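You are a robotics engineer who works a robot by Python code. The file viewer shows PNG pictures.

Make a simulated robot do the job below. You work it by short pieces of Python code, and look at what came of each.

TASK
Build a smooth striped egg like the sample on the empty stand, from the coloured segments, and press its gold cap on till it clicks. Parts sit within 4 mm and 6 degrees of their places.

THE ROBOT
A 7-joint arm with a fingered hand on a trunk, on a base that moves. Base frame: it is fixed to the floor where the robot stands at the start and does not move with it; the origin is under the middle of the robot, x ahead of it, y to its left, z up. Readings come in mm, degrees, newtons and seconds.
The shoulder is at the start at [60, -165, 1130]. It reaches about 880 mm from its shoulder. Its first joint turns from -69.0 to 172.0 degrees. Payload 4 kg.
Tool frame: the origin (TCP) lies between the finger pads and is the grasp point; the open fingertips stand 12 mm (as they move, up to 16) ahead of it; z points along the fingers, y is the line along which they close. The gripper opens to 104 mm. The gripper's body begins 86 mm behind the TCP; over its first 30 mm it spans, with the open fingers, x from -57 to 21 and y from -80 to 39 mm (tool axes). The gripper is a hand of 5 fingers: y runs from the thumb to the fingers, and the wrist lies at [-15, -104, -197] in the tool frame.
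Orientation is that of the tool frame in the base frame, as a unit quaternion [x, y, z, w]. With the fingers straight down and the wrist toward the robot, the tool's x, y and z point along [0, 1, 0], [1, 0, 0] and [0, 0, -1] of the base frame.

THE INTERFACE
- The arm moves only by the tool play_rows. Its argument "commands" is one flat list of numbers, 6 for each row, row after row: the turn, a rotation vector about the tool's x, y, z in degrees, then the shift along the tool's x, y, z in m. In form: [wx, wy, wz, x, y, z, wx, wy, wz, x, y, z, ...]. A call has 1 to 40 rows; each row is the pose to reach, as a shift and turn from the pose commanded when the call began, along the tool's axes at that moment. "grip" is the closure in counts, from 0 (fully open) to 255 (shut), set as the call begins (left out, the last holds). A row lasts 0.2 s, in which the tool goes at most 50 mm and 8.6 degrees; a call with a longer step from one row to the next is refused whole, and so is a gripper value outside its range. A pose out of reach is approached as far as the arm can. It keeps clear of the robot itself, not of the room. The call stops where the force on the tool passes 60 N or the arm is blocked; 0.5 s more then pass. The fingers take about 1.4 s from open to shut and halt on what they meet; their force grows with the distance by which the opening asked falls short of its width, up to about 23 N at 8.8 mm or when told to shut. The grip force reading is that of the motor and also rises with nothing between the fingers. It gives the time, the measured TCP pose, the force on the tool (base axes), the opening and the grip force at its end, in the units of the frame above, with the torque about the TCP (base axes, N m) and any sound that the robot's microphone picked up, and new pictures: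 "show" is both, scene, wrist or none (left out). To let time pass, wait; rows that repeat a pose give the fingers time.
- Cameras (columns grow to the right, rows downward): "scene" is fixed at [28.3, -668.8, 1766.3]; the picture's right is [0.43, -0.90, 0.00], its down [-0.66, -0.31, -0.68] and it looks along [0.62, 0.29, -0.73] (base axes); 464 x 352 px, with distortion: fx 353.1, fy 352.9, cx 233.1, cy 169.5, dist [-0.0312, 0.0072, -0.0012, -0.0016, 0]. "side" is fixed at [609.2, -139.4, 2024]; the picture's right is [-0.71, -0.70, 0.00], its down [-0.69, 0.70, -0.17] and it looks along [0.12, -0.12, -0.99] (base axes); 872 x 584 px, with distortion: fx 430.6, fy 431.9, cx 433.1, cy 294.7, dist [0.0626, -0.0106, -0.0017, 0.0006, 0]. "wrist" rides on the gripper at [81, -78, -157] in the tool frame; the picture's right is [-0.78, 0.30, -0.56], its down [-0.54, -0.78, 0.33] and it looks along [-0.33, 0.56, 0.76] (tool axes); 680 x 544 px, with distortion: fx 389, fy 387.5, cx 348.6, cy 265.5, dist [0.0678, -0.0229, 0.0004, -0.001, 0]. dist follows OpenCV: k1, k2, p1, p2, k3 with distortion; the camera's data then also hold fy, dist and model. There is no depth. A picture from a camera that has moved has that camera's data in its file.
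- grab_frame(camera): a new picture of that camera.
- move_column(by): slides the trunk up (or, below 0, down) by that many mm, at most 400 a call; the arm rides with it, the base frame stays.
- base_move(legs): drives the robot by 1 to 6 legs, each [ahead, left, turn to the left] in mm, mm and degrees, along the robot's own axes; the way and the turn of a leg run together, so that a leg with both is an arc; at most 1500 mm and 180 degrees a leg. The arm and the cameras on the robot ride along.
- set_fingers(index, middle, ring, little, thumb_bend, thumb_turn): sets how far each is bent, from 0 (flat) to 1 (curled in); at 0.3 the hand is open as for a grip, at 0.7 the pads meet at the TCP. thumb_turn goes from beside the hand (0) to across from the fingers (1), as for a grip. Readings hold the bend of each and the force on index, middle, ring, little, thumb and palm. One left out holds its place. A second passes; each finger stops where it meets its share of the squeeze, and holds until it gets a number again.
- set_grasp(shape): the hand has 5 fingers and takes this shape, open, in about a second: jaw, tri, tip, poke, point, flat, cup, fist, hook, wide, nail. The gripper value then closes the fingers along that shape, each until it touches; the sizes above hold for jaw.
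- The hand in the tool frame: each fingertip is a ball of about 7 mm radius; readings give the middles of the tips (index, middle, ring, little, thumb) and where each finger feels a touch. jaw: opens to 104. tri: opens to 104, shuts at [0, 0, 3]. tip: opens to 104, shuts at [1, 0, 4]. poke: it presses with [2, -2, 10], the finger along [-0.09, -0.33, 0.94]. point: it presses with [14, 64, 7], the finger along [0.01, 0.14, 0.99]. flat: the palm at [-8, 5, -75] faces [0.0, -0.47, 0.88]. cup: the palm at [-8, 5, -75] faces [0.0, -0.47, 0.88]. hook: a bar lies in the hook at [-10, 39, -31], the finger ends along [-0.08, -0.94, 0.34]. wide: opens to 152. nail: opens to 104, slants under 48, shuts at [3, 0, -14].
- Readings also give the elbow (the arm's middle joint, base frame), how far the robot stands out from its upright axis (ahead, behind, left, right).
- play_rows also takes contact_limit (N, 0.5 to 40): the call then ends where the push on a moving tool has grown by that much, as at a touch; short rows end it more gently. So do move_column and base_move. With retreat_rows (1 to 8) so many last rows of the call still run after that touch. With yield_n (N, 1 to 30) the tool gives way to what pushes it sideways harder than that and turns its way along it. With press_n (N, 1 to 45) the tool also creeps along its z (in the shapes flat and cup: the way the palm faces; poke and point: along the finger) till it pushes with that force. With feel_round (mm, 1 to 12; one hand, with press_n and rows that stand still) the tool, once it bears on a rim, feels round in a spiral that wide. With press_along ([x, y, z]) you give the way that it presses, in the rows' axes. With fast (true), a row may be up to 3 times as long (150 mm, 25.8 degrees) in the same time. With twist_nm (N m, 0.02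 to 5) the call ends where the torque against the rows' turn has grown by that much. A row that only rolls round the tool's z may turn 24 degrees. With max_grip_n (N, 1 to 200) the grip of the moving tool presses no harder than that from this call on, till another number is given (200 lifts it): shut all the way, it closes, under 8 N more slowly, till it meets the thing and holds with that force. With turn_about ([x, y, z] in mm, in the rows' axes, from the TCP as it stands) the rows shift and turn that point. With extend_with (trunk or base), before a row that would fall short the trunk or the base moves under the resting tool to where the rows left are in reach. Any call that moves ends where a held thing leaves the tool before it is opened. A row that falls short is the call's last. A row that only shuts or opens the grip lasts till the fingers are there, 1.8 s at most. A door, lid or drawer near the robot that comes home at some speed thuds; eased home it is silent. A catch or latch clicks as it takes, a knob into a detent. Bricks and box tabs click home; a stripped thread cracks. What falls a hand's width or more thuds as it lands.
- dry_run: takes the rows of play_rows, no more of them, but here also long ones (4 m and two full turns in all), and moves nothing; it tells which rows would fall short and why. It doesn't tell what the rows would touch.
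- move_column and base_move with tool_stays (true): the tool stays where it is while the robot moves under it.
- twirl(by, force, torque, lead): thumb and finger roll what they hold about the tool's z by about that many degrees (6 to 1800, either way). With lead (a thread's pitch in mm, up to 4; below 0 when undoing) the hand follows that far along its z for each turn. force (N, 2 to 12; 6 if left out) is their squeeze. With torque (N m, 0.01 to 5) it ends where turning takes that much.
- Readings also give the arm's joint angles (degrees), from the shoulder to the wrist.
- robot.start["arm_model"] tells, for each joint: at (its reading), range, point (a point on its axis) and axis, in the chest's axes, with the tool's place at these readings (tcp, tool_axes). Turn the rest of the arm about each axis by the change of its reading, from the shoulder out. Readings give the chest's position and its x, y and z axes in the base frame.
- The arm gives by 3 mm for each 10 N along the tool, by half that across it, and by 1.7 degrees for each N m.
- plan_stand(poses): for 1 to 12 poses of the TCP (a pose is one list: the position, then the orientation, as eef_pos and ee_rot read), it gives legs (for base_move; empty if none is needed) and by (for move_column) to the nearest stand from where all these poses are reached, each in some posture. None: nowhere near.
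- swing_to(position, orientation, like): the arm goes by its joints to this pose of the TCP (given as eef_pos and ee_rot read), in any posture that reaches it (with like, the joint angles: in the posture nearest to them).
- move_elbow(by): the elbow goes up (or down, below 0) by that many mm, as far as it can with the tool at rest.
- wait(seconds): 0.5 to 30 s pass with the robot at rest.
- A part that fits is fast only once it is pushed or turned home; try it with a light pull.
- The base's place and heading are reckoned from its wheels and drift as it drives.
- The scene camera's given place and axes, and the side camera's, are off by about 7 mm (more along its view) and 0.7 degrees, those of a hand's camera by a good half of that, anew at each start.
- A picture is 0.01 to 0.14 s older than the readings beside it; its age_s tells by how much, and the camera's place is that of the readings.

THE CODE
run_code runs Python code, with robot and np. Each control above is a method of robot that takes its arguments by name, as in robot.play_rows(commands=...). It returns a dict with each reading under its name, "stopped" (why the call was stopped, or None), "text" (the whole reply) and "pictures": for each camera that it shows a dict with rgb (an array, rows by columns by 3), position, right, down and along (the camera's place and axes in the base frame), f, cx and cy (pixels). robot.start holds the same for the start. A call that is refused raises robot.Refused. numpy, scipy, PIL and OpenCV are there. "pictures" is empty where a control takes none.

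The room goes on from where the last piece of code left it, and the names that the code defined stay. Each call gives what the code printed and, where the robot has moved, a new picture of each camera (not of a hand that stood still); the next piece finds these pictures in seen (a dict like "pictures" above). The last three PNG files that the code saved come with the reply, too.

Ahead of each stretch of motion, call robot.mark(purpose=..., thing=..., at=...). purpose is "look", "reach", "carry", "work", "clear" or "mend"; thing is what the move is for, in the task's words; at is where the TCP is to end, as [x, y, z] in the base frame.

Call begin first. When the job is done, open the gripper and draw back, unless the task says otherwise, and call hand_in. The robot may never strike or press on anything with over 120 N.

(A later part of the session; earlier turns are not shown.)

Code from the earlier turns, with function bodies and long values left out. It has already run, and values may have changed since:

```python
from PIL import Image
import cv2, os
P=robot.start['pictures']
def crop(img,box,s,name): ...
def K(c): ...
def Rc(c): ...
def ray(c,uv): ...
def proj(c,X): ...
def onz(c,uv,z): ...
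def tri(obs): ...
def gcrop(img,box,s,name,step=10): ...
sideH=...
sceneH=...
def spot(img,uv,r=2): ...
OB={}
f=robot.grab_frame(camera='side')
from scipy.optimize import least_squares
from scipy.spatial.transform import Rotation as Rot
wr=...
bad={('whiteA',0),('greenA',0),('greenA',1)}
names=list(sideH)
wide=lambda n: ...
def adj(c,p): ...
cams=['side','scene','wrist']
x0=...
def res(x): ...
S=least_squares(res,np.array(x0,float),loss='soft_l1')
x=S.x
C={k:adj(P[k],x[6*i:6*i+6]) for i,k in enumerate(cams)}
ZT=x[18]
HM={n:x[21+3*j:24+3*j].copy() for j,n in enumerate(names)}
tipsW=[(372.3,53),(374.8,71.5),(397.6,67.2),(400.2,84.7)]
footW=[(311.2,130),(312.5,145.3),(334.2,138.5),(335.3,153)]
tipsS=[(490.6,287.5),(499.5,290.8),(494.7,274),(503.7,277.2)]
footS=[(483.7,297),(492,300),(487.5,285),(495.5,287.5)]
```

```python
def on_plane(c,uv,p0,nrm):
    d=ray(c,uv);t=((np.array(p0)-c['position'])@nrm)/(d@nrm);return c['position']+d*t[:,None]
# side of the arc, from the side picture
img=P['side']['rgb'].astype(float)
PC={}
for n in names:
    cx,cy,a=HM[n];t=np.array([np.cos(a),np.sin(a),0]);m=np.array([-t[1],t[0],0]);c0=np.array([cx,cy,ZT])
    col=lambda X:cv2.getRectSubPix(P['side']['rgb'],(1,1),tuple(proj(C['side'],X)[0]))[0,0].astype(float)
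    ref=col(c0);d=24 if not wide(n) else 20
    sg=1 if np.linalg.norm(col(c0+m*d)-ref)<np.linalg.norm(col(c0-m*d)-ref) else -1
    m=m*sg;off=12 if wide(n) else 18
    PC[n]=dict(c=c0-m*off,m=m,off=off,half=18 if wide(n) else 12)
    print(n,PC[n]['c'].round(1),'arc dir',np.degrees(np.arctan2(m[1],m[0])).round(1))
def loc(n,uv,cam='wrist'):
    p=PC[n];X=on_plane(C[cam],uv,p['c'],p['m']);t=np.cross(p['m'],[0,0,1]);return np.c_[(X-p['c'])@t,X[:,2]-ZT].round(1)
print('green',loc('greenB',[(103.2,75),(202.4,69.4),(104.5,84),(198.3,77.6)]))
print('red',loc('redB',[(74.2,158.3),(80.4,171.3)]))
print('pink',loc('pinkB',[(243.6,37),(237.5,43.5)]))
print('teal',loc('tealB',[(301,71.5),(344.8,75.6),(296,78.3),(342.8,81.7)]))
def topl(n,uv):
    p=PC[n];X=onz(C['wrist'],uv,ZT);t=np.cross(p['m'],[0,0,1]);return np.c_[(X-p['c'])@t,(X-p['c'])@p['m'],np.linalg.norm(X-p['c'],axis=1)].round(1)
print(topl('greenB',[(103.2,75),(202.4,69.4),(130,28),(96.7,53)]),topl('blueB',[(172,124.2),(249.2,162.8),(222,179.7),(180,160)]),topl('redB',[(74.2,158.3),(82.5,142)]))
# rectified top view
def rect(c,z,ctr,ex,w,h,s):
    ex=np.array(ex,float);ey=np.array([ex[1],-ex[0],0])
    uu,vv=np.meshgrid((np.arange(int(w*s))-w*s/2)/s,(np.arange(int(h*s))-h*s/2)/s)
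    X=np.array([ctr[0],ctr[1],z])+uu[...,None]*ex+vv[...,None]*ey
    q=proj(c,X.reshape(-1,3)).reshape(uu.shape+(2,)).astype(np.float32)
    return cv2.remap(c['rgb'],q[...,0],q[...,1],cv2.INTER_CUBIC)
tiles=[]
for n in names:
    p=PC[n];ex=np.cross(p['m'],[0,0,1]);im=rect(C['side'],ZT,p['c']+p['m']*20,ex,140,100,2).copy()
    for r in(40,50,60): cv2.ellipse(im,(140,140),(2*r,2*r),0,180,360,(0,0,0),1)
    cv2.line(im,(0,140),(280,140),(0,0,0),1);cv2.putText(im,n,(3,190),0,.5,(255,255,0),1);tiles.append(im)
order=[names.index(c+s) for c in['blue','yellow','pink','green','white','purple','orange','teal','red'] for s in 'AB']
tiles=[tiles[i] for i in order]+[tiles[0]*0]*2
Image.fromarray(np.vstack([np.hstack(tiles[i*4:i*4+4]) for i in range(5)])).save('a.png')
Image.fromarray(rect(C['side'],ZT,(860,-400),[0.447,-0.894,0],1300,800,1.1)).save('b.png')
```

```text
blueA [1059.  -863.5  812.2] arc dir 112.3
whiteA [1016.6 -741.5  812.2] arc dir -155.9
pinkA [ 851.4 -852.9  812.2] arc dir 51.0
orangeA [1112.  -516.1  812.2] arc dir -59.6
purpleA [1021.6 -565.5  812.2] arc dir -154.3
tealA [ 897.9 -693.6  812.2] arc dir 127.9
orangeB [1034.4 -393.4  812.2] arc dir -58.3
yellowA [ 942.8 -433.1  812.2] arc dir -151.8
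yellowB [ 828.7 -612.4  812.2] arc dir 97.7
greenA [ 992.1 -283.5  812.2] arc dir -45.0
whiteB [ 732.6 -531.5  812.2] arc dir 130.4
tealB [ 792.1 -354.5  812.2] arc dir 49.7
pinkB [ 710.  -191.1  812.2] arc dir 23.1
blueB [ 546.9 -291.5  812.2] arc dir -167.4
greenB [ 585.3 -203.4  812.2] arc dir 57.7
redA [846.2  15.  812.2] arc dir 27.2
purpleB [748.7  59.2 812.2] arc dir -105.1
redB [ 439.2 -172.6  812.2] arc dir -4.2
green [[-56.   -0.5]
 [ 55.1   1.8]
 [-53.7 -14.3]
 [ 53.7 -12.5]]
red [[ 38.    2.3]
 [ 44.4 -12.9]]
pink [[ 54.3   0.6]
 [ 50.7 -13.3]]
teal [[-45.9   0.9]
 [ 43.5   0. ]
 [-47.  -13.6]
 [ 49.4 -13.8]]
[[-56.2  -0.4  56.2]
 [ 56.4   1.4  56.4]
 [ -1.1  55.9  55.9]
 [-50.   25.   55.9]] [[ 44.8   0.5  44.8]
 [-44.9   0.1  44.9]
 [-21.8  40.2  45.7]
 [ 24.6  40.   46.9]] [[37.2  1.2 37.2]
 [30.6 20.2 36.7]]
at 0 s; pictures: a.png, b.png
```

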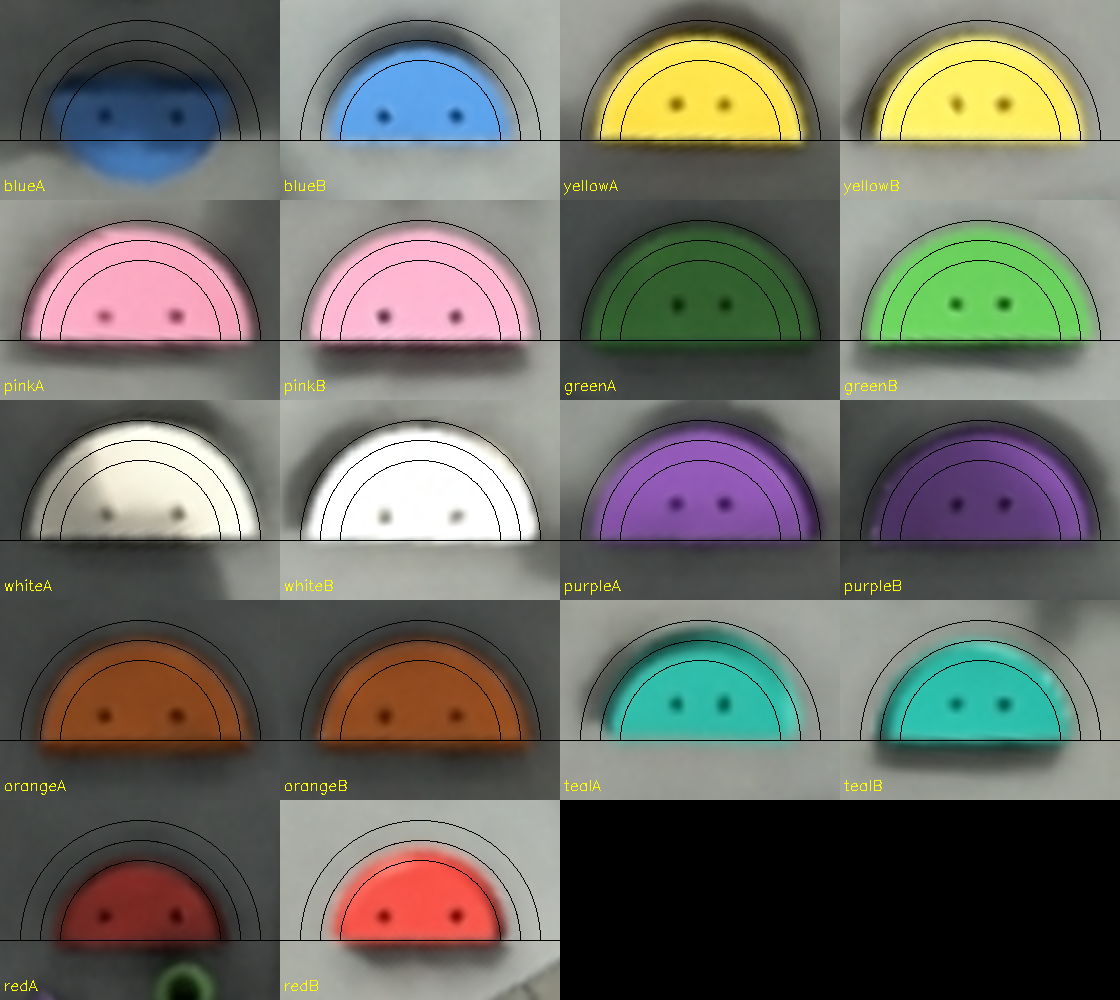

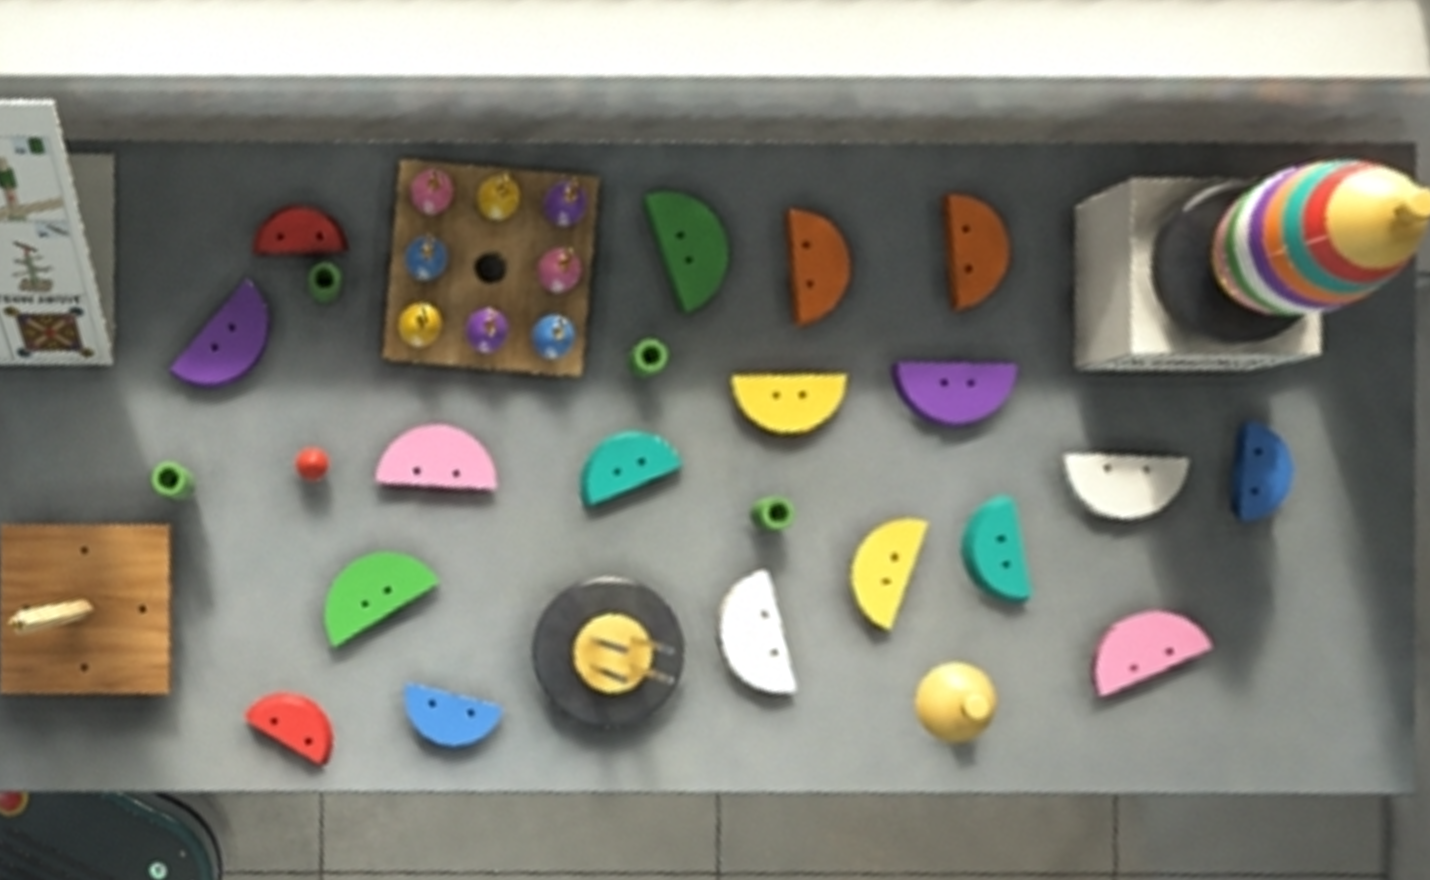

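```python
p=PC['blueA'];p['m']=-p['m'];p['c']=np.r_[HM['blueA'][:2],ZT]-p['m']*12
layers=['blue','yellow','pink','green','white','purple','orange','teal','red']
RAD=[35,45,51,54.5,56,55.5,53.5,49.7,44.5,37]
for n in names:
    k=layers.index(n[:-1]);PC[n].update(k=k,rb=RAD[k],rt=RAD[k+1])
STAND=np.array([644.5,-398.0,835.]);AV=26.7
ev=np.array([np.cos(np.radians(AV)),np.sin(np.radians(AV)),0]);eu=np.array([ev[1],-ev[0],0])
def uv(X): X=np.array(X,float)-STAND; return np.stack([X@eu,X@ev],-1)
def UV(u,v,z): return np.r_[(STAND+u*eu+v*ev)[:2],z]
for n in names: print(n,uv(PC[n]['c']).round(0),round((np.degrees(np.arctan2(PC[n]['m'][1],PC[n]['m'][0]))-AV+180)%360-180))
AM=robot.start['arm_model'];q0=np.array(AM['at']);AP=np.array(AM['point']);AX=np.array(AM['axis']);AX/=np.linalg.norm(AX,axis=1,keepdims=True)
LIM=np.array(AM['range']);T0=np.array(AM['tcp']);R0=Rot.from_matrix(np.array(AM['tool_axes']).T).as_matrix()
def rod(a,t):
    Kx=np.array([[0,-a[2],a[1]],[a[2],0,-a[0]],[-a[1],a[0],0]]);return np.eye(3)+np.sin(t)*Kx+(1-np.cos(t))*Kx@Kx
def fk(q):
    R=np.eye(3);t=np.zeros(3);pts=[];axs=[]
    for i in range(7):
        pts.append(R@AP[i]+t);axs.append(R@AX[i])
        Ri=rod(AX[i],np.radians(q[i]-q0[i]));t=R@(AP[i]-Ri@AP[i])+t;R=R@Ri
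    return R@T0+t,R@R0,np.array(pts),np.array(axs)
print([a.round(2) for a in fk(np.zeros(7))])
print(onz(C['scene'],[(218,334),(380,329)],0),uv(onz(C['scene'],[(218,334),(380,329)],0)))
print('robot',uv([0,0,0]),'edge',uv([585.6,-566.5,0]))
print(robot.dry_run(commands=[0,0,0,0,.1,0,0,0,0,0,.2,0]))
gcrop(P['side']['rgb'],(450,320,800,584),4,'a.png',20)
```

```text
blueA [578. 163.] -94
whiteA [474. 178.] 177
pinkA [499. -20.] 24
orangeA [316. 365.] -86
purpleA [319. 262.] 179
tealA [378.  94.] 101
orangeB [171. 350.] -85
yellowA [165. 251.] -179
yellowB [274.  68.] 71
greenA [ 54. 362.] -72
whiteB [159.  19.] 104
tealB [ 27. 151.] 23
pinkB [-155.  151.] -4
blueB [-139.  -39.] 166
greenB [-200.   35.] 31
redA [-278.  366.] 1
purpleB [-362.  298.] -132
redB [-294.  -82.] -31
[array([  24.51, -149.08, -879.86]), array([[-0. ,  0.8, -0.6],
       [ 1. , -0. , -0. ],
       [-0. , -0.6, -0.8]]), array([[ 5.9400e+01, -9.0600e+01,  3.0000e-01],
       [ 5.9390e+01, -1.6060e+02,  6.0000e-01],
       [ 5.9480e+01, -1.6099e+02, -1.0144e+02],
       [ 7.9560e+01, -1.6190e+02, -3.3938e+02],
       [ 5.9590e+01, -1.6231e+02, -4.4183e+02],
       [ 5.9720e+01, -1.6323e+02, -6.5942e+02],
       [ 5.9740e+01, -1.6345e+02, -7.1440e+02]]), array([[ 0., -1.,  0.],
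       [-1.,  0., -0.],
       [ 0., -0., -1.],
       [-0., -1.,  0.],
       [ 0., -0., -1.],
       [-0., -1.,  0.],
       [ 0., -0., -1.]])]
[[  514.80597271  -370.55174119     0.        ]
 [  874.25087427 -1072.37699083     0.        ]] [[ -82.79547955 -103.53190906]
 [ 705.70054132  -97.75753669]]
robot [-645.14790716 -396.94889833] edge [ 124.06818991 -128.32982604]
{'stopped': None, 'text': 'every row is in reach\nfingertips at the last pose, as now bent (base frame): [[566.0, -405.0, 1043.0], [567.0, -422.0, 1042.0], [567.0, -439.0, 1046.0], [565.0, -454.0, 1065.0], [449.0, -411.0, 1044.0]]', 'every row is in reach': '', 'fingertips at the last pose, as now bent (base frame)': [[566.0, -405.0, 1043.0], [567.0, -422.0, 1042.0], [567.0, -439.0, 1046.0], [565.0, -454.0, 1065.0], [449.0, -411.0, 1044.0]], 'pictures': {}}
at 0 s; pictures: scene, wrist, side, a.png
```

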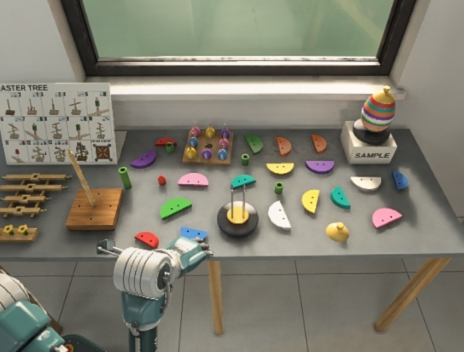

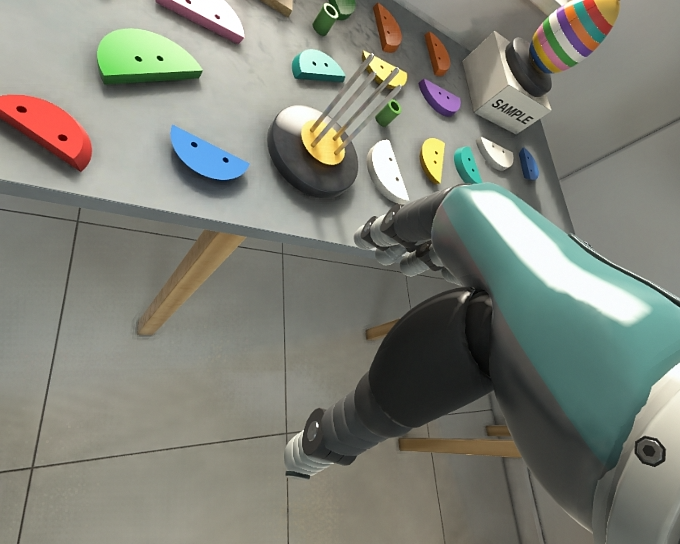

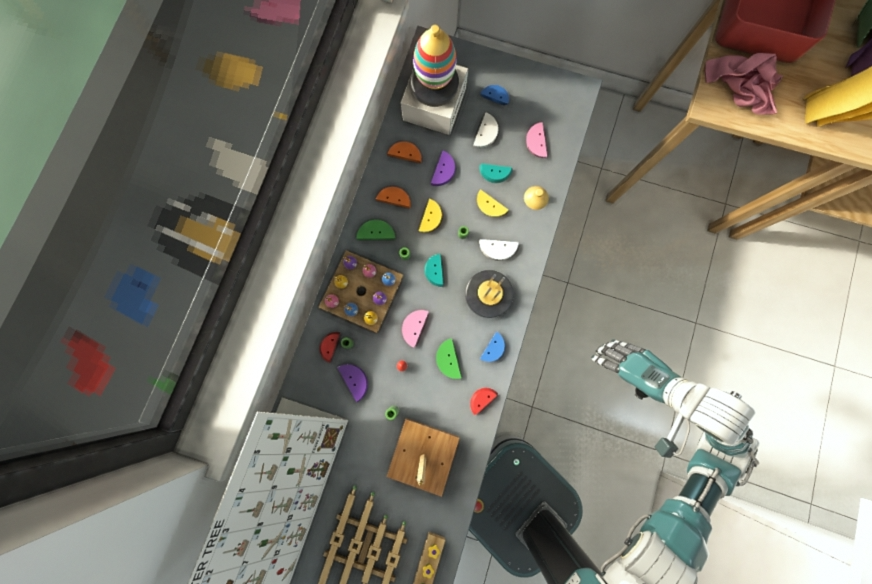

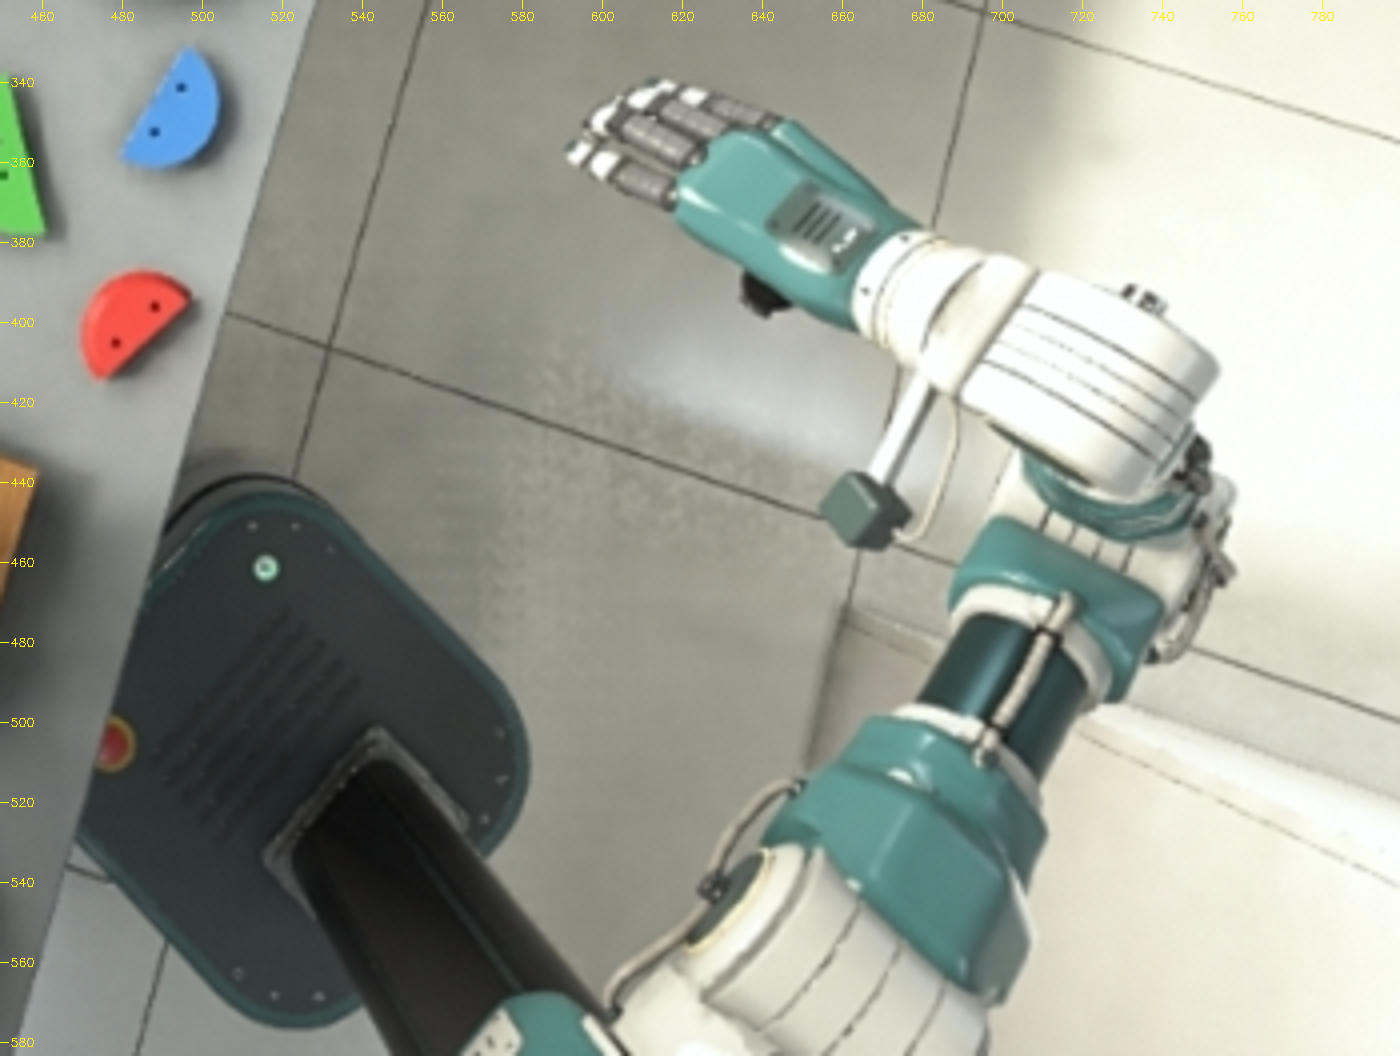

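```python
print('leg foot',tri([(C['scene'],(218,333)),(C['wrist'],(144,331))]))
legf=tri([(C['scene'],(218,333)),(C['wrist'],(144,331))])[0];print(uv(legf))
# analytic-ish IK: shoulder S, elbow with offset 20, wrist W
Z7=fk(np.zeros(7));SH=Z7[2][1];W0=Z7[2][5];TW=Z7[1].T@(W0-Z7[0]);print('wrist in tool',TW)
RF=Z7[1]
def Ry(a): return Rot.from_rotvec(np.outer(a,[0,-1,0])).as_matrix()
def ik_all(p,R,ns=72):
    # p,R in chest axes; returns joint sets over the swivel
    W=p+R@TW;d=W-SH;L=np.linalg.norm(d)
    l1=np.hypot(340,20);l2=np.hypot(320,20);a1=np.arctan2(20,340);a2=np.arctan2(20,320)
    c=(L*L-l1*l1-l2*l2)/(2*l1*l2)
    if abs(c)>1: return np.zeros((0,7))
    q4=np.arccos(c)+a1+a2
    R4=Ry([q4])[0];w=np.array([20,0,-340.])+R4@np.array([-20,0,-320.])
    n=d/L;Ra=Rot.align_vectors([n],[w/np.linalg.norm(w)])[0]
    Rs=(Rot.from_rotvec(np.outer(np.linspace(0,2*np.pi,ns,endpoint=False),n))*Ra)
    e=Rs.as_euler('YXZ');out=[]
    Rw=(Rs*Rot.from_matrix(R4)).inv()*Rot.from_matrix(R@RF.T);f=Rw.as_euler('ZYZ')
    wrap=lambda a:(a+np.pi)%(2*np.pi)-np.pi
    for ee in(e,np.c_[e[:,0]+np.pi,np.pi-e[:,1],e[:,2]+np.pi]):
        for ff in(f,np.c_[f[:,0]+np.pi,-f[:,1],f[:,2]+np.pi]):
            out.append(np.degrees(wrap(np.c_[-ee,np.full(ns,q4),-ff])))
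    Q=np.vstack(out);return Q
def margin(Q): return np.minimum(Q-LIM[:,0],LIM[:,1]-Q).min(1)
Q=ik_all(T0,R0,720);i=np.abs(Q-q0).max(1).argmin();print(Q[i].round(1),q0,fk(Q[i])[0]-T0)
def Rtool(yaw,roll=0):
    # yaw: direction of the tool's y from the table's depth axis, degrees, to the left
    a=np.radians(yaw+AV);y=np.array([np.cos(a),np.sin(a),0]);z=np.array([0,0,-1.])
    return np.c_[np.cross(y,z),y,z]@rod(np.array([0,1.,0]),np.radians(roll))
def chest(u,v,h,z):
    return UV(u,v,z),rod(np.array([0,0,1.]),np.radians(h+AV))
def feas(ch,p,R,ns=48):
    Q=ik_all(ch[1].T@(p-ch[0]),ch[1].T@R,ns)
    if not len(Q): return -99,None
    m=margin(Q);i=m.argmax();return m[i],Q[i]
for n in names: PC[n]['yaw']=(np.degrees(np.arctan2(PC[n]['m'][1],PC[n]['m'][0]))-AV+180)%360-180
order=[c+s for c in layers for s in 'AB']
for b in[(-60,-390,0,1130),(-60,-390,0,1280),(0,-400,25,1250),(230,-300,50,1250),(230,-300,50,1130),(250,-300,0,1250)]:
    ch=chest(*b);print(b)
    print('  slots',[[int(feas(ch,UV(0,0,z)+Rtool(y)[:,1]*25,Rtool(y))[0]) for z in(915,1010)] for y in(0,90,180,-90)])
    print('  ',' '.join('%s %d/%d'%(n,*[feas(ch,PC[n]['c']+PC[n]['m']*25,Rtool(PC[n]['yaw']+o))[0] for o in(0,180)]) for n in order))
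```

```text
leg foot (array([ 526.79103239, -365.23102499,  -19.98526761]), [array([ 0.3, -0.4]), array([-0.6,  0.7])])
[-82.16374015 -90.43410078]
wrist in tool [ -15.04435132 -104.4010796  -197.25471796]
[ -18.6   61.    69.2  129.9   83.7 -107.8   12.7] [ -18.85   60.86   69.22  129.86   83.59 -107.59   12.61] [-0.05665279  0.53730274  1.05236823]
(-60, -390, 0, 1130)
  slots [[4, 6], [20, 21], [28, 23], [20, 20]]
   blueA 35/-99 blueB 38/16 yellowA -99/49 yellowB 49/19 pinkA 48/28 pinkB 35/-99 greenA -99/-99 greenB 33/7 whiteA -99/70 whiteB 36/17 purpleA -99/63 purpleB -99/-99 orangeA -99/-99 orangeB -99/-99 tealA 30/25 tealB 38/12 redA -99/-99 redB 2/22
(-60, -390, 0, 1280)
  slots [[13, 6], [28, 21], [33, 28], [18, 21]]
   blueA -99/-99 blueB 35/23 yellowA -99/64 yellowB 65/25 pinkA 63/32 pinkB 32/-99 greenA -99/-99 greenB 37/-99 whiteA -99/53 whiteB 51/21 purpleA -99/60 purpleB -99/-99 orangeA -99/-99 orangeB -99/-99 tealA 36/38 tealB 54/-99 redA -99/-99 redB 6/19
(0, -400, 25, 1250)
  slots [[4, -2], [16, 10], [32, 28], [19, 15]]
   blueA 44/-99 blueB 48/18 yellowA 17/47 yellowB 48/26 pinkA 44/39 pinkB 41/-99 greenA -99/-99 greenB 40/23 whiteA -99/51 whiteB 36/19 purpleA -99/60 purpleB -99/-99 orangeA -99/-99 orangeB 22/-99 tealA 49/35 tealB 39/23 redA -99/-99 redB 14/39
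(230, -300, 50, 1250)
  slots [[13, 7], [9, 3], [31, 26], [23, 23]]
   blueA 38/40 blueB 48/19 yellowA 36/25 yellowB 14/23 pinkA 22/23 pinkB 34/-99 greenA 29/47 greenB 38/-99 whiteA 46/22 whiteB 13/21 purpleA 33/24 purpleB -99/-99 orangeA 33/54 orangeB 27/66 tealA 29/12 tealB 29/33 redA -99/-99 redB -4/29
(230, -300, 50, 1130)
  slots [[6, 8], [3, 5], [25, 27], [22, 18]]
   blueA 27/35 blueB 48/19 yellowA 27/12 yellowB 0/10 pinkA 8/10 pinkB 28/30 greenA 19/53 greenB 34/19 whiteA 34/10 whiteB -1/10 purpleA 35/10 purpleB -99/-99 orangeA 27/49 orangeB 18/58 tealA 17/-2 tealB 17/26 redA -99/-99 redB 4/34
(250, -300, 0, 1250)
  slots [[8, 6], [23, 22], [8, 8], [-5, -5]]
   blueA 29/54 blueB -24/-19 yellowA -99/39 yellowB 28/22 pinkA 14/26 pinkB -99/-99 greenA -99/-99 greenB -20/-99 whiteA 26/27 whiteB 35/9 purpleA 22/42 purpleB -99/-99 orangeA 18/-99 orangeB -99/-99 tealA 40/19 tealB 22/-99 redA -99/-99 redB -99/-99
at 0 s; pictures: none, as the robot has not moved
```

```python
p=PC['blueA']
robot.mark(purpose='reach',thing='blue segment',at=list((p['c']+p['m']*22).round(0)))
r=robot.set_grasp(shape='tri');print(r['text'])
W=robot.grab_frame(camera='wrist')['pictures']['wrist'];Sc=robot.grab_frame(camera='scene')['pictures']['scene'];Sd=robot.grab_frame(camera='side')['pictures']['side']
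gcrop(Sc['rgb'],(90,220,230,320),8,'a.png');gcrop(Sd['rgb'],(580,325,700,425),9,'b.png')
```

```text
time: 0.9
eef_pos: [309.0, -412.8, 1045.7]
ee_rot: [0.707, 0.707, 0.001, 0.0]
force: [1.4, 0.1, -0.1]
torque: [-0.02, -0.01, -0.01]
width: 102.0
finger_force: 0.1
shape: tri
bend: [0.31, 0.3, 0.92, 0.92, 0.3, 0.97]
finger forces: [0.0, 0.1, 0.0, 0.1, 0.1, 0.0]
fingertips: [[8.7, 58.2, 3.0], [-9.9, 58.7, 4.2], [-25.0, -8.3, -49.9], [-36.7, -8.3, -56.0], [-0.3, -59.3, 2.2]]
joint angles: [-18.8, 61.0, 69.2, 129.7, 83.7, -107.6, 12.6]
elbow: [21.1, -468.2, 985.6]
trunk travel left (down, up): [-625.0, 285.0]
robot x, y, heading: [1.6, 0.4, -0.1]
stands out: [384.0, 240.0, 240.0, 541.0]
chest position: [0.7, -4.0, 1128.8]
chest axes: [[1.0, 0.0, -0.0005], [0.0, 1.0, 0.0039], [0.0005, -0.0039, 1.0]]
at 1 s; pictures: scene, wrist, side, a.png, b.png
```

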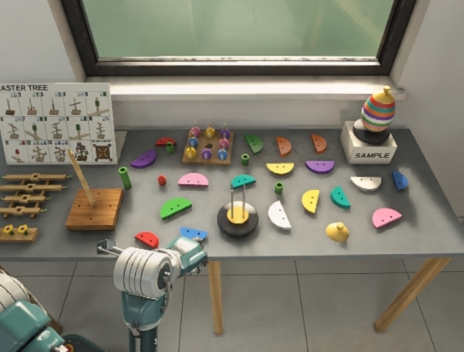

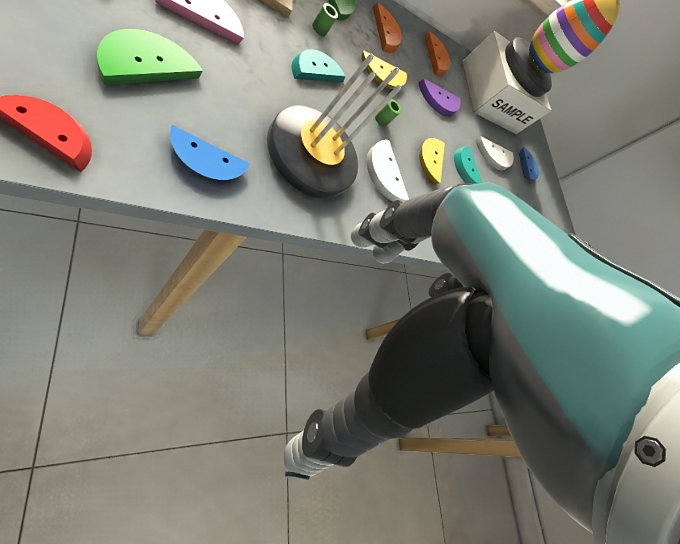

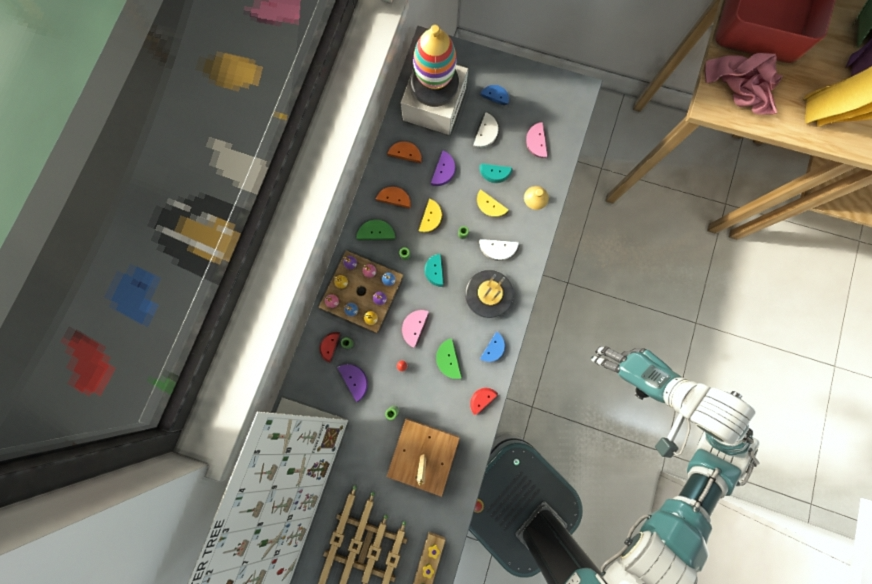

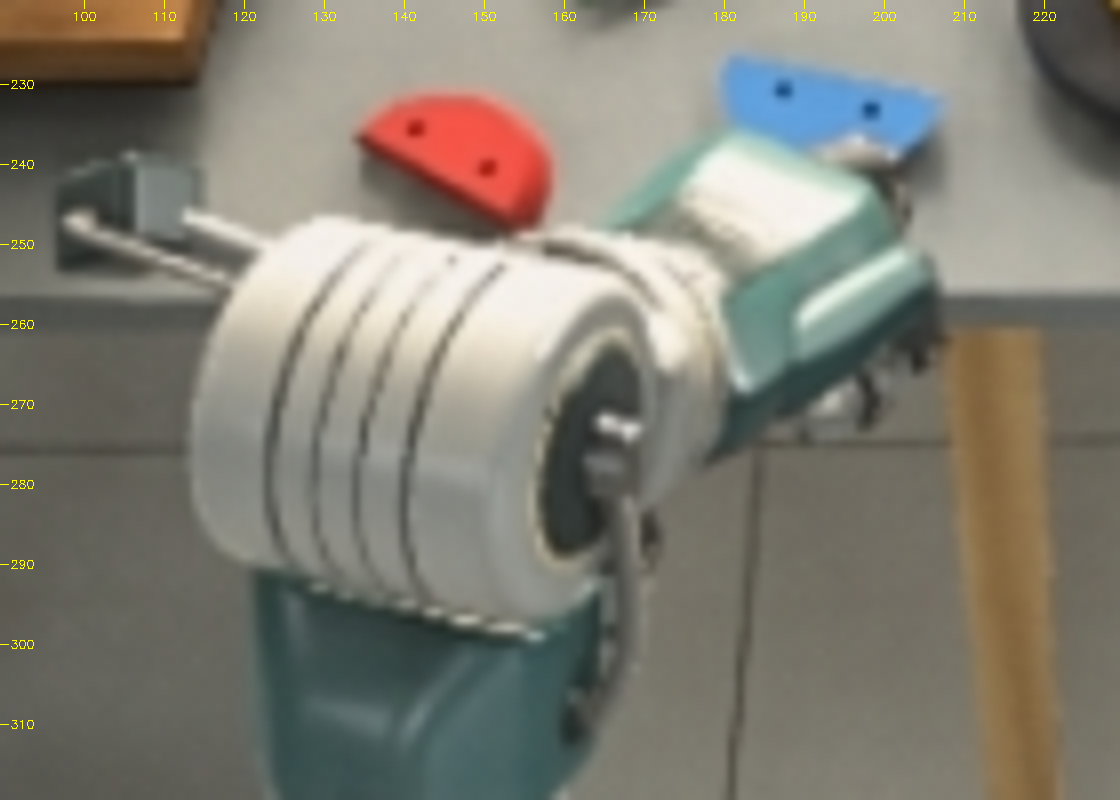

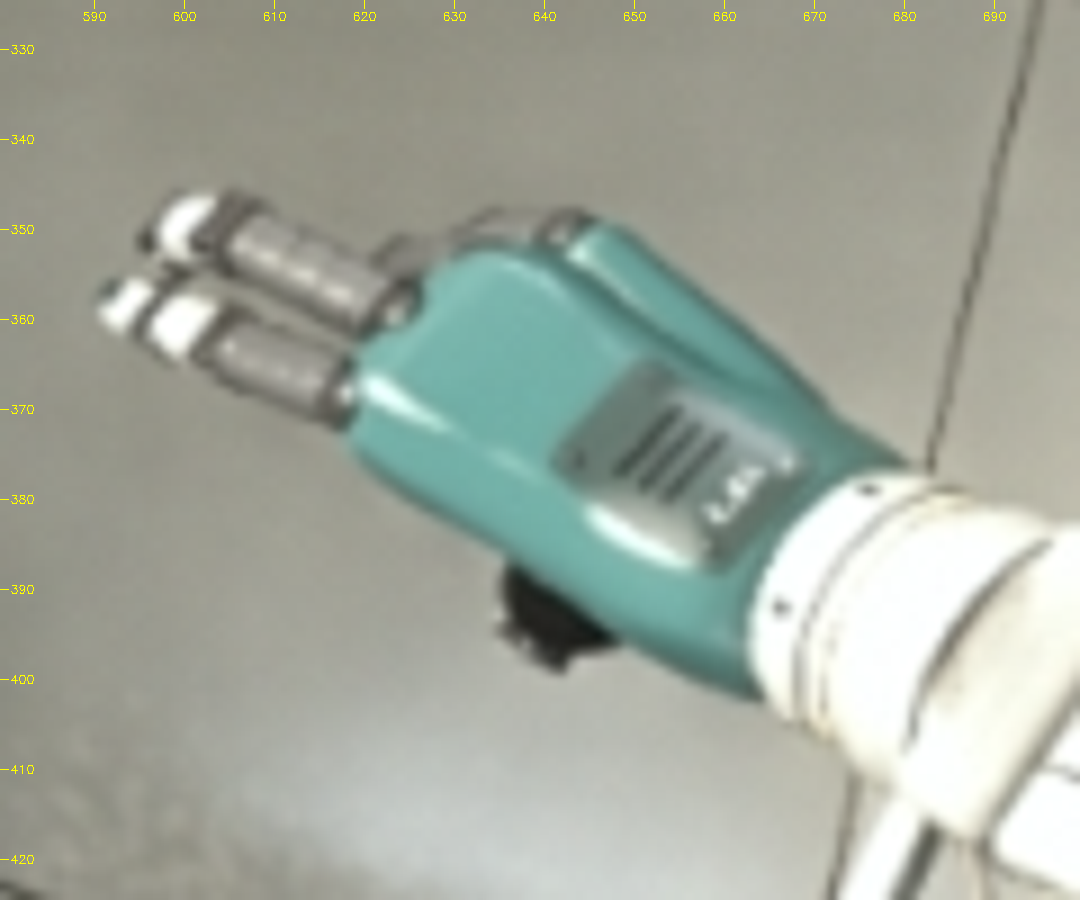

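```python
def pose(r): return np.array(r['eef_pos'],float),Rot.from_quat(r['ee_rot']).as_matrix()
def cam_in_tool(c,r):
    p,R=pose(r);d=dict(c);d['position']=R.T@(c['position']-p)
    for k in('right','down','along'): d[k]=R.T@c[k]
    return d
CT=cam_in_tool(W,r);print({k:np.round(CT[k],4) for k in('position','right','down','along')})
CT0=cam_in_tool(P['wrist'],robot.start);print({k:np.round(CT0[k],4) for k in('position','right','down','along')})
s=5;box=(270,200,520,500)
im=np.array(Image.fromarray(W['rgb']).crop(box).resize((250*4,300*4),Image.BICUBIC));s=4
def dr(im,c,X,box,s,col,rad=0):
    q=((proj(c,X)-box[:2]+.5)*s)
    if rad:
        for a in q: cv2.circle(im,tuple(int(v) for v in a),rad,col,1)
    else: cv2.polylines(im,[q.round().astype(np.int32)],False,col,1,cv2.LINE_AA)
for z in range(10,-110,-10): dr(im,CT,[[0,y,z] for y in range(-80,81,10)],box,s,(255,255,0) if z%50 else (255,0,0))
for y in range(-80,81,10): dr(im,CT,[[0,y,z] for z in range(10,-110,-10)],box,s,(255,255,0) if y%50 else (255,0,0))
for t in r['fingertips']:
    t=np.array(t);dr(im,CT,[t],box,s,(0,255,255),int(7/np.linalg.norm(t-CT['position'])*389*s))
Image.fromarray(im).save('a.png')
```

```text
{'position': array([  81.1228,  -77.8772, -157.4957]), 'right': array([-0.7763,  0.2973, -0.556 ]), 'down': array([-0.535 , -0.7771,  0.3314]), 'along': array([-0.3335,  0.5547,  0.7623])}
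{'position': array([  80.2243,  -77.9757, -158.5971]), 'right': array([-0.7752,  0.2975, -0.5573]), 'down': array([-0.5354, -0.7778,  0.3294]), 'along': array([-0.3355,  0.5537,  0.7622])}
at 1 s; pictures: a.png
```

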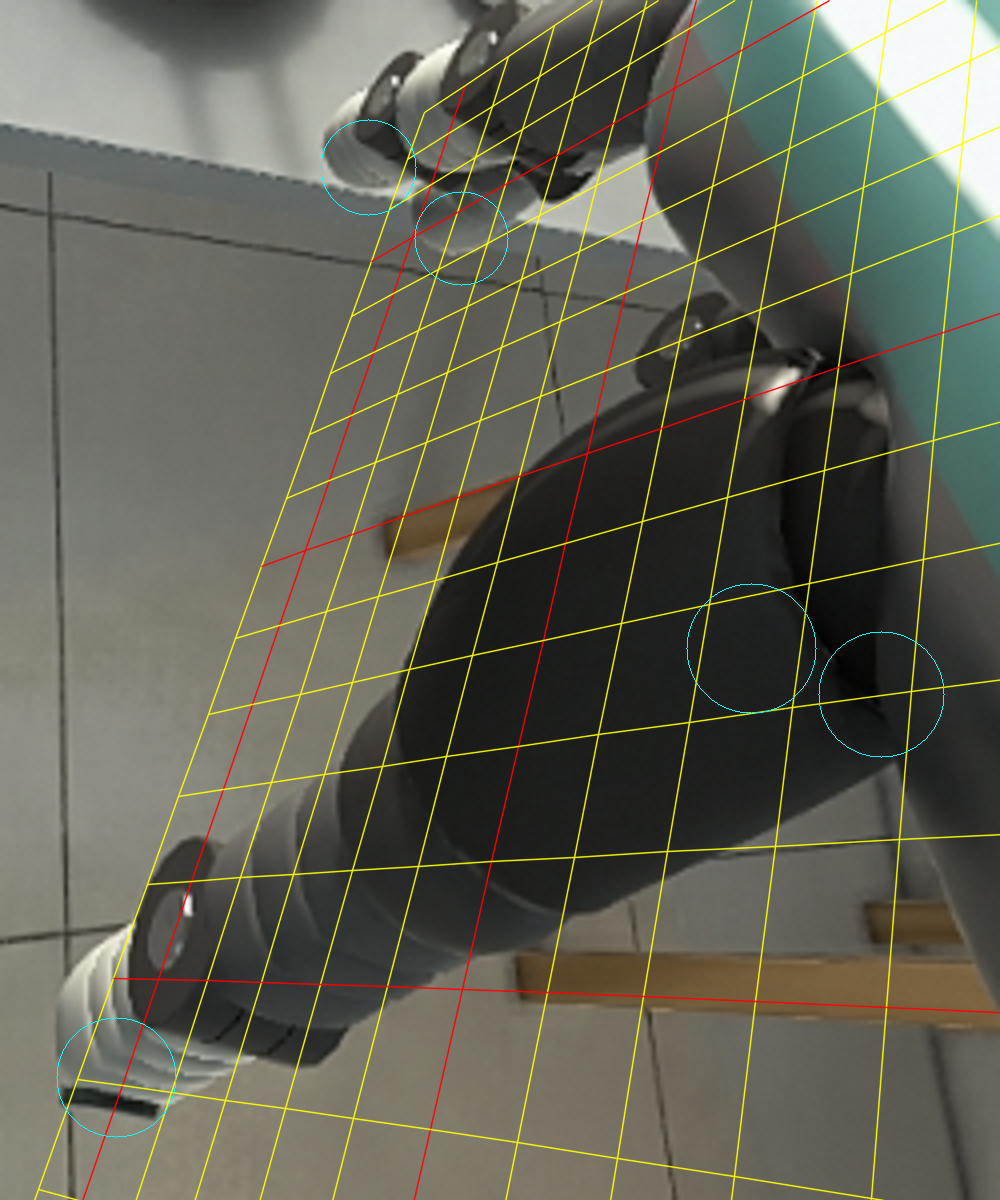

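```python
o=onz(C['side'],[(500,447),(516,441),(532,447),(574,492),(581,510),(574,530),(540,572),(522,576),(505,569),(470,530)],250);print(o.round(0))
print('column',onz(C['side'],[(544,502),(516,533),(567,525)],250).round(0))
print('leg',proj(C['scene'],[np.r_[legf[:2],z] for z in(0,300,600)]).round(0),proj(C['wrist'],[np.r_[legf[:2],z] for z in(0,300,600)]).round(0))
def base_gap(u,v,h,pt=(-82,-90)):
    d=np.array([pt[1]-v,-(pt[0]-u)]);a=np.radians(h);l=np.abs([d[0]*np.cos(a)+d[1]*np.sin(a),-d[0]*np.sin(a)+d[1]*np.cos(a)])-150
    return np.linalg.norm(np.maximum(l,0))+min(l.max(),0)-90-22
def elbows(Q):
    Rs=Rot.from_euler('YXZ',-np.radians(Q[:,:3]));return SH+Rs.apply([20,0,-340.])
def feas2(ch,p,R,ns=36):
    Q=ik_all(ch[1].T@(p-ch[0]),ch[1].T@R,ns)
    if not len(Q): return -99,None
    m=margin(Q);E=elbows(Q);Ew=E@ch[1].T+ch[0]
    m=np.minimum(m,Q[:,3]-20);m[(Ew[:,2]<1000)|(np.hypot(E[:,0],E[:,1])<220)]=-50
    i=m.argmax();return m[i],Q[i]
import itertools,time
t=time.time();out=[]
for u,v,h,z in itertools.product((-60,0,60,120,180,240,300),(-400,-360,-320,-290),(15,30,45,60,75,90),(1200,1280,1360)):
    if base_gap(u,v,h)<25: continue
    ch=chest(u,v,h,z)
    ms=[min(feas2(ch,UV(0,0,zz)+Rtool(y)[:,1]*25,Rtool(y),24)[0] for zz in(945,1010)) for y in(0,90,180,-90)]
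    if min(ms)<8: continue
    mp={n:feas2(ch,PC[n]['c']+PC[n]['m']*25,Rtool(PC[n]['yaw']),24)[0] for n in order}
    out.append((sum(m>8 for m in mp.values()),min(ms),(u,v,h,z),np.round(ms),[n for n in mp if mp[n]<=8],round(min(m for m in mp.values() if m>8))))
out.sort(key=lambda a:(-a[0],-a[1]))
for a in out[:25]: print(a)
print(time.time()-t)
```

```text
[[ 212. -110.  250.]
 [ 183. -170.  250.]
 [ 125. -198.  250.]
 [ -95. -191.  250.]
 [-155. -162.  250.]
 [-181.  -92.  250.]
 [-185.  103.  250.]
 [-148.  160.  250.]
 [ -89.  188.  250.]
 [  91.  186.  250.]]
column [[ -39.  -84.  250.]
 [ -37.   70.  250.]
 [-152.  -86.  250.]]
leg [[218. 331.]
 [216. 307.]
 [214. 274.]] [[145. 330.]
 [169. 302.]
 [209. 255.]]
(np.int64(15), np.float64(14.764174289056768), (240, -360, 45, 1200), array([15., 15., 37., 17.]), ['purpleB', 'redA', 'redB'], 8)
(np.int64(15), np.float64(12.608090170786426), (300, -320, 60, 1280), array([17., 13., 36., 20.]), ['purpleB', 'redA', 'redB'], 11)
(np.int64(15), np.float64(12.566735712824283), (300, -360, 60, 1200), array([17., 16., 36., 13.]), ['purpleB', 'redA', 'redB'], 10)
(np.int64(15), np.float64(12.532454206308756), (300, -400, 75, 1200), array([13., 15., 32., 13.]), ['greenA', 'purpleB', 'redA'], 17)
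(np.int64(15), np.float64(11.40287953012978), (240, -320, 45, 1280), array([14., 11., 35., 19.]), ['purpleB', 'redA', 'redB'], 11)
(np.int64(15), np.float64(10.108441054755474), (240, -400, 60, 1200), array([10., 13., 33., 12.]), ['greenA', 'purpleB', 'redA'], 20)
(np.int64(15), np.float64(9.667712353554236), (300, -290, 60, 1280), array([16., 10., 32., 21.]), ['purpleB', 'redA', 'redB'], 16)
(np.int64(15), np.float64(9.66114497501593), (240, -320, 45, 1200), array([13., 10., 33., 20.]), ['purpleB', 'redA', 'redB'], 10)
(np.int64(15), np.float64(9.434149702529027), (180, -320, 30, 1200), array([10.,  9., 33., 19.]), ['purpleB', 'redA', 'redB'], 13)
(np.int64(15), np.float64(8.886036226050834), (300, -360, 75, 1200), array([ 9.,  9., 32., 14.]), ['pinkA', 'purpleB', 'redA'], 13)
(np.int64(15), np.float64(8.797124511582126), (300, -290, 75, 1360), array([12.,  9., 29., 22.]), ['purpleB', 'redA', 'redB'], 16)
(np.int64(15), np.float64(8.68559076758467), (180, -400, 45, 1200), array([ 9., 13., 29., 12.]), ['greenA', 'purpleB', 'redA'], 13)
(np.int64(15), np.float64(8.3780779997185), (240, -360, 60, 1280), array([ 8.,  9., 31., 16.]), ['purpleB', 'redA', 'redB'], 8)
(np.int64(15), np.float64(8.226716448640275), (300, -400, 90, 1280), array([ 8., 13., 35., 23.]), ['greenA', 'purpleB', 'redA'], 11)
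(np.int64(15), np.float64(8.148440604413679), (240, -290, 45, 1280), array([13.,  8., 31., 20.]), ['purpleB', 'redA', 'redB'], 18)
(np.int64(14), np.float64(20.045257515851745), (240, -320, 30, 1280), array([23., 20., 41., 20.]), ['greenA', 'purpleB', 'redA', 'redB'], 16)
(np.int64(14), np.float64(19.997830075928675), (300, -320, 45, 1280), array([20., 21., 43., 21.]), ['greenA', 'purpleB', 'redA', 'redB'], 9)
(np.int64(14), np.float64(18.462948853607514), (240, -320, 30, 1200), array([21., 18., 38., 21.]), ['greenA', 'purpleB', 'redA', 'redB'], 9)
(np.int64(14), np.float64(18.199311459847124), (300, -320, 60, 1360), array([22., 18., 41., 25.]), ['greenA', 'purpleB', 'redA', 'redB'], 16)
(np.int64(14), np.float64(18.126139645690102), (240, -360, 30, 1200), array([24., 24., 35., 18.]), ['greenA', 'purpleB', 'redA', 'redB'], 13)
(np.int64(14), np.float64(17.22605897319079), (300, -360, 60, 1280), array([18., 17., 41., 19.]), ['greenA', 'purpleB', 'redA', 'redB'], 21)
(np.int64(14), np.float64(17.066570230465615), (240, -320, 45, 1360), array([17., 17., 39., 20.]), ['greenA', 'purpleB', 'redA', 'redB'], 14)
(np.int64(14), np.float64(16.665462496084245), (240, -290, 30, 1280), array([21., 17., 41., 19.]), ['greenA', 'purpleB', 'redA', 'redB'], 15)
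(np.int64(14), np.float64(16.40523255358579), (240, -360, 45, 1280), array([17., 16., 37., 17.]), ['greenA', 'purpleB', 'redA', 'redB'], 18)
(np.int64(14), np.float64(15.443143217690647), (300, -290, 60, 1360), array([18., 15., 37., 25.]), ['greenA', 'purpleB', 'redA', 'redB'], 27)
12.763772249221802
at 1 s; pictures: none, as the robot has not moved
```

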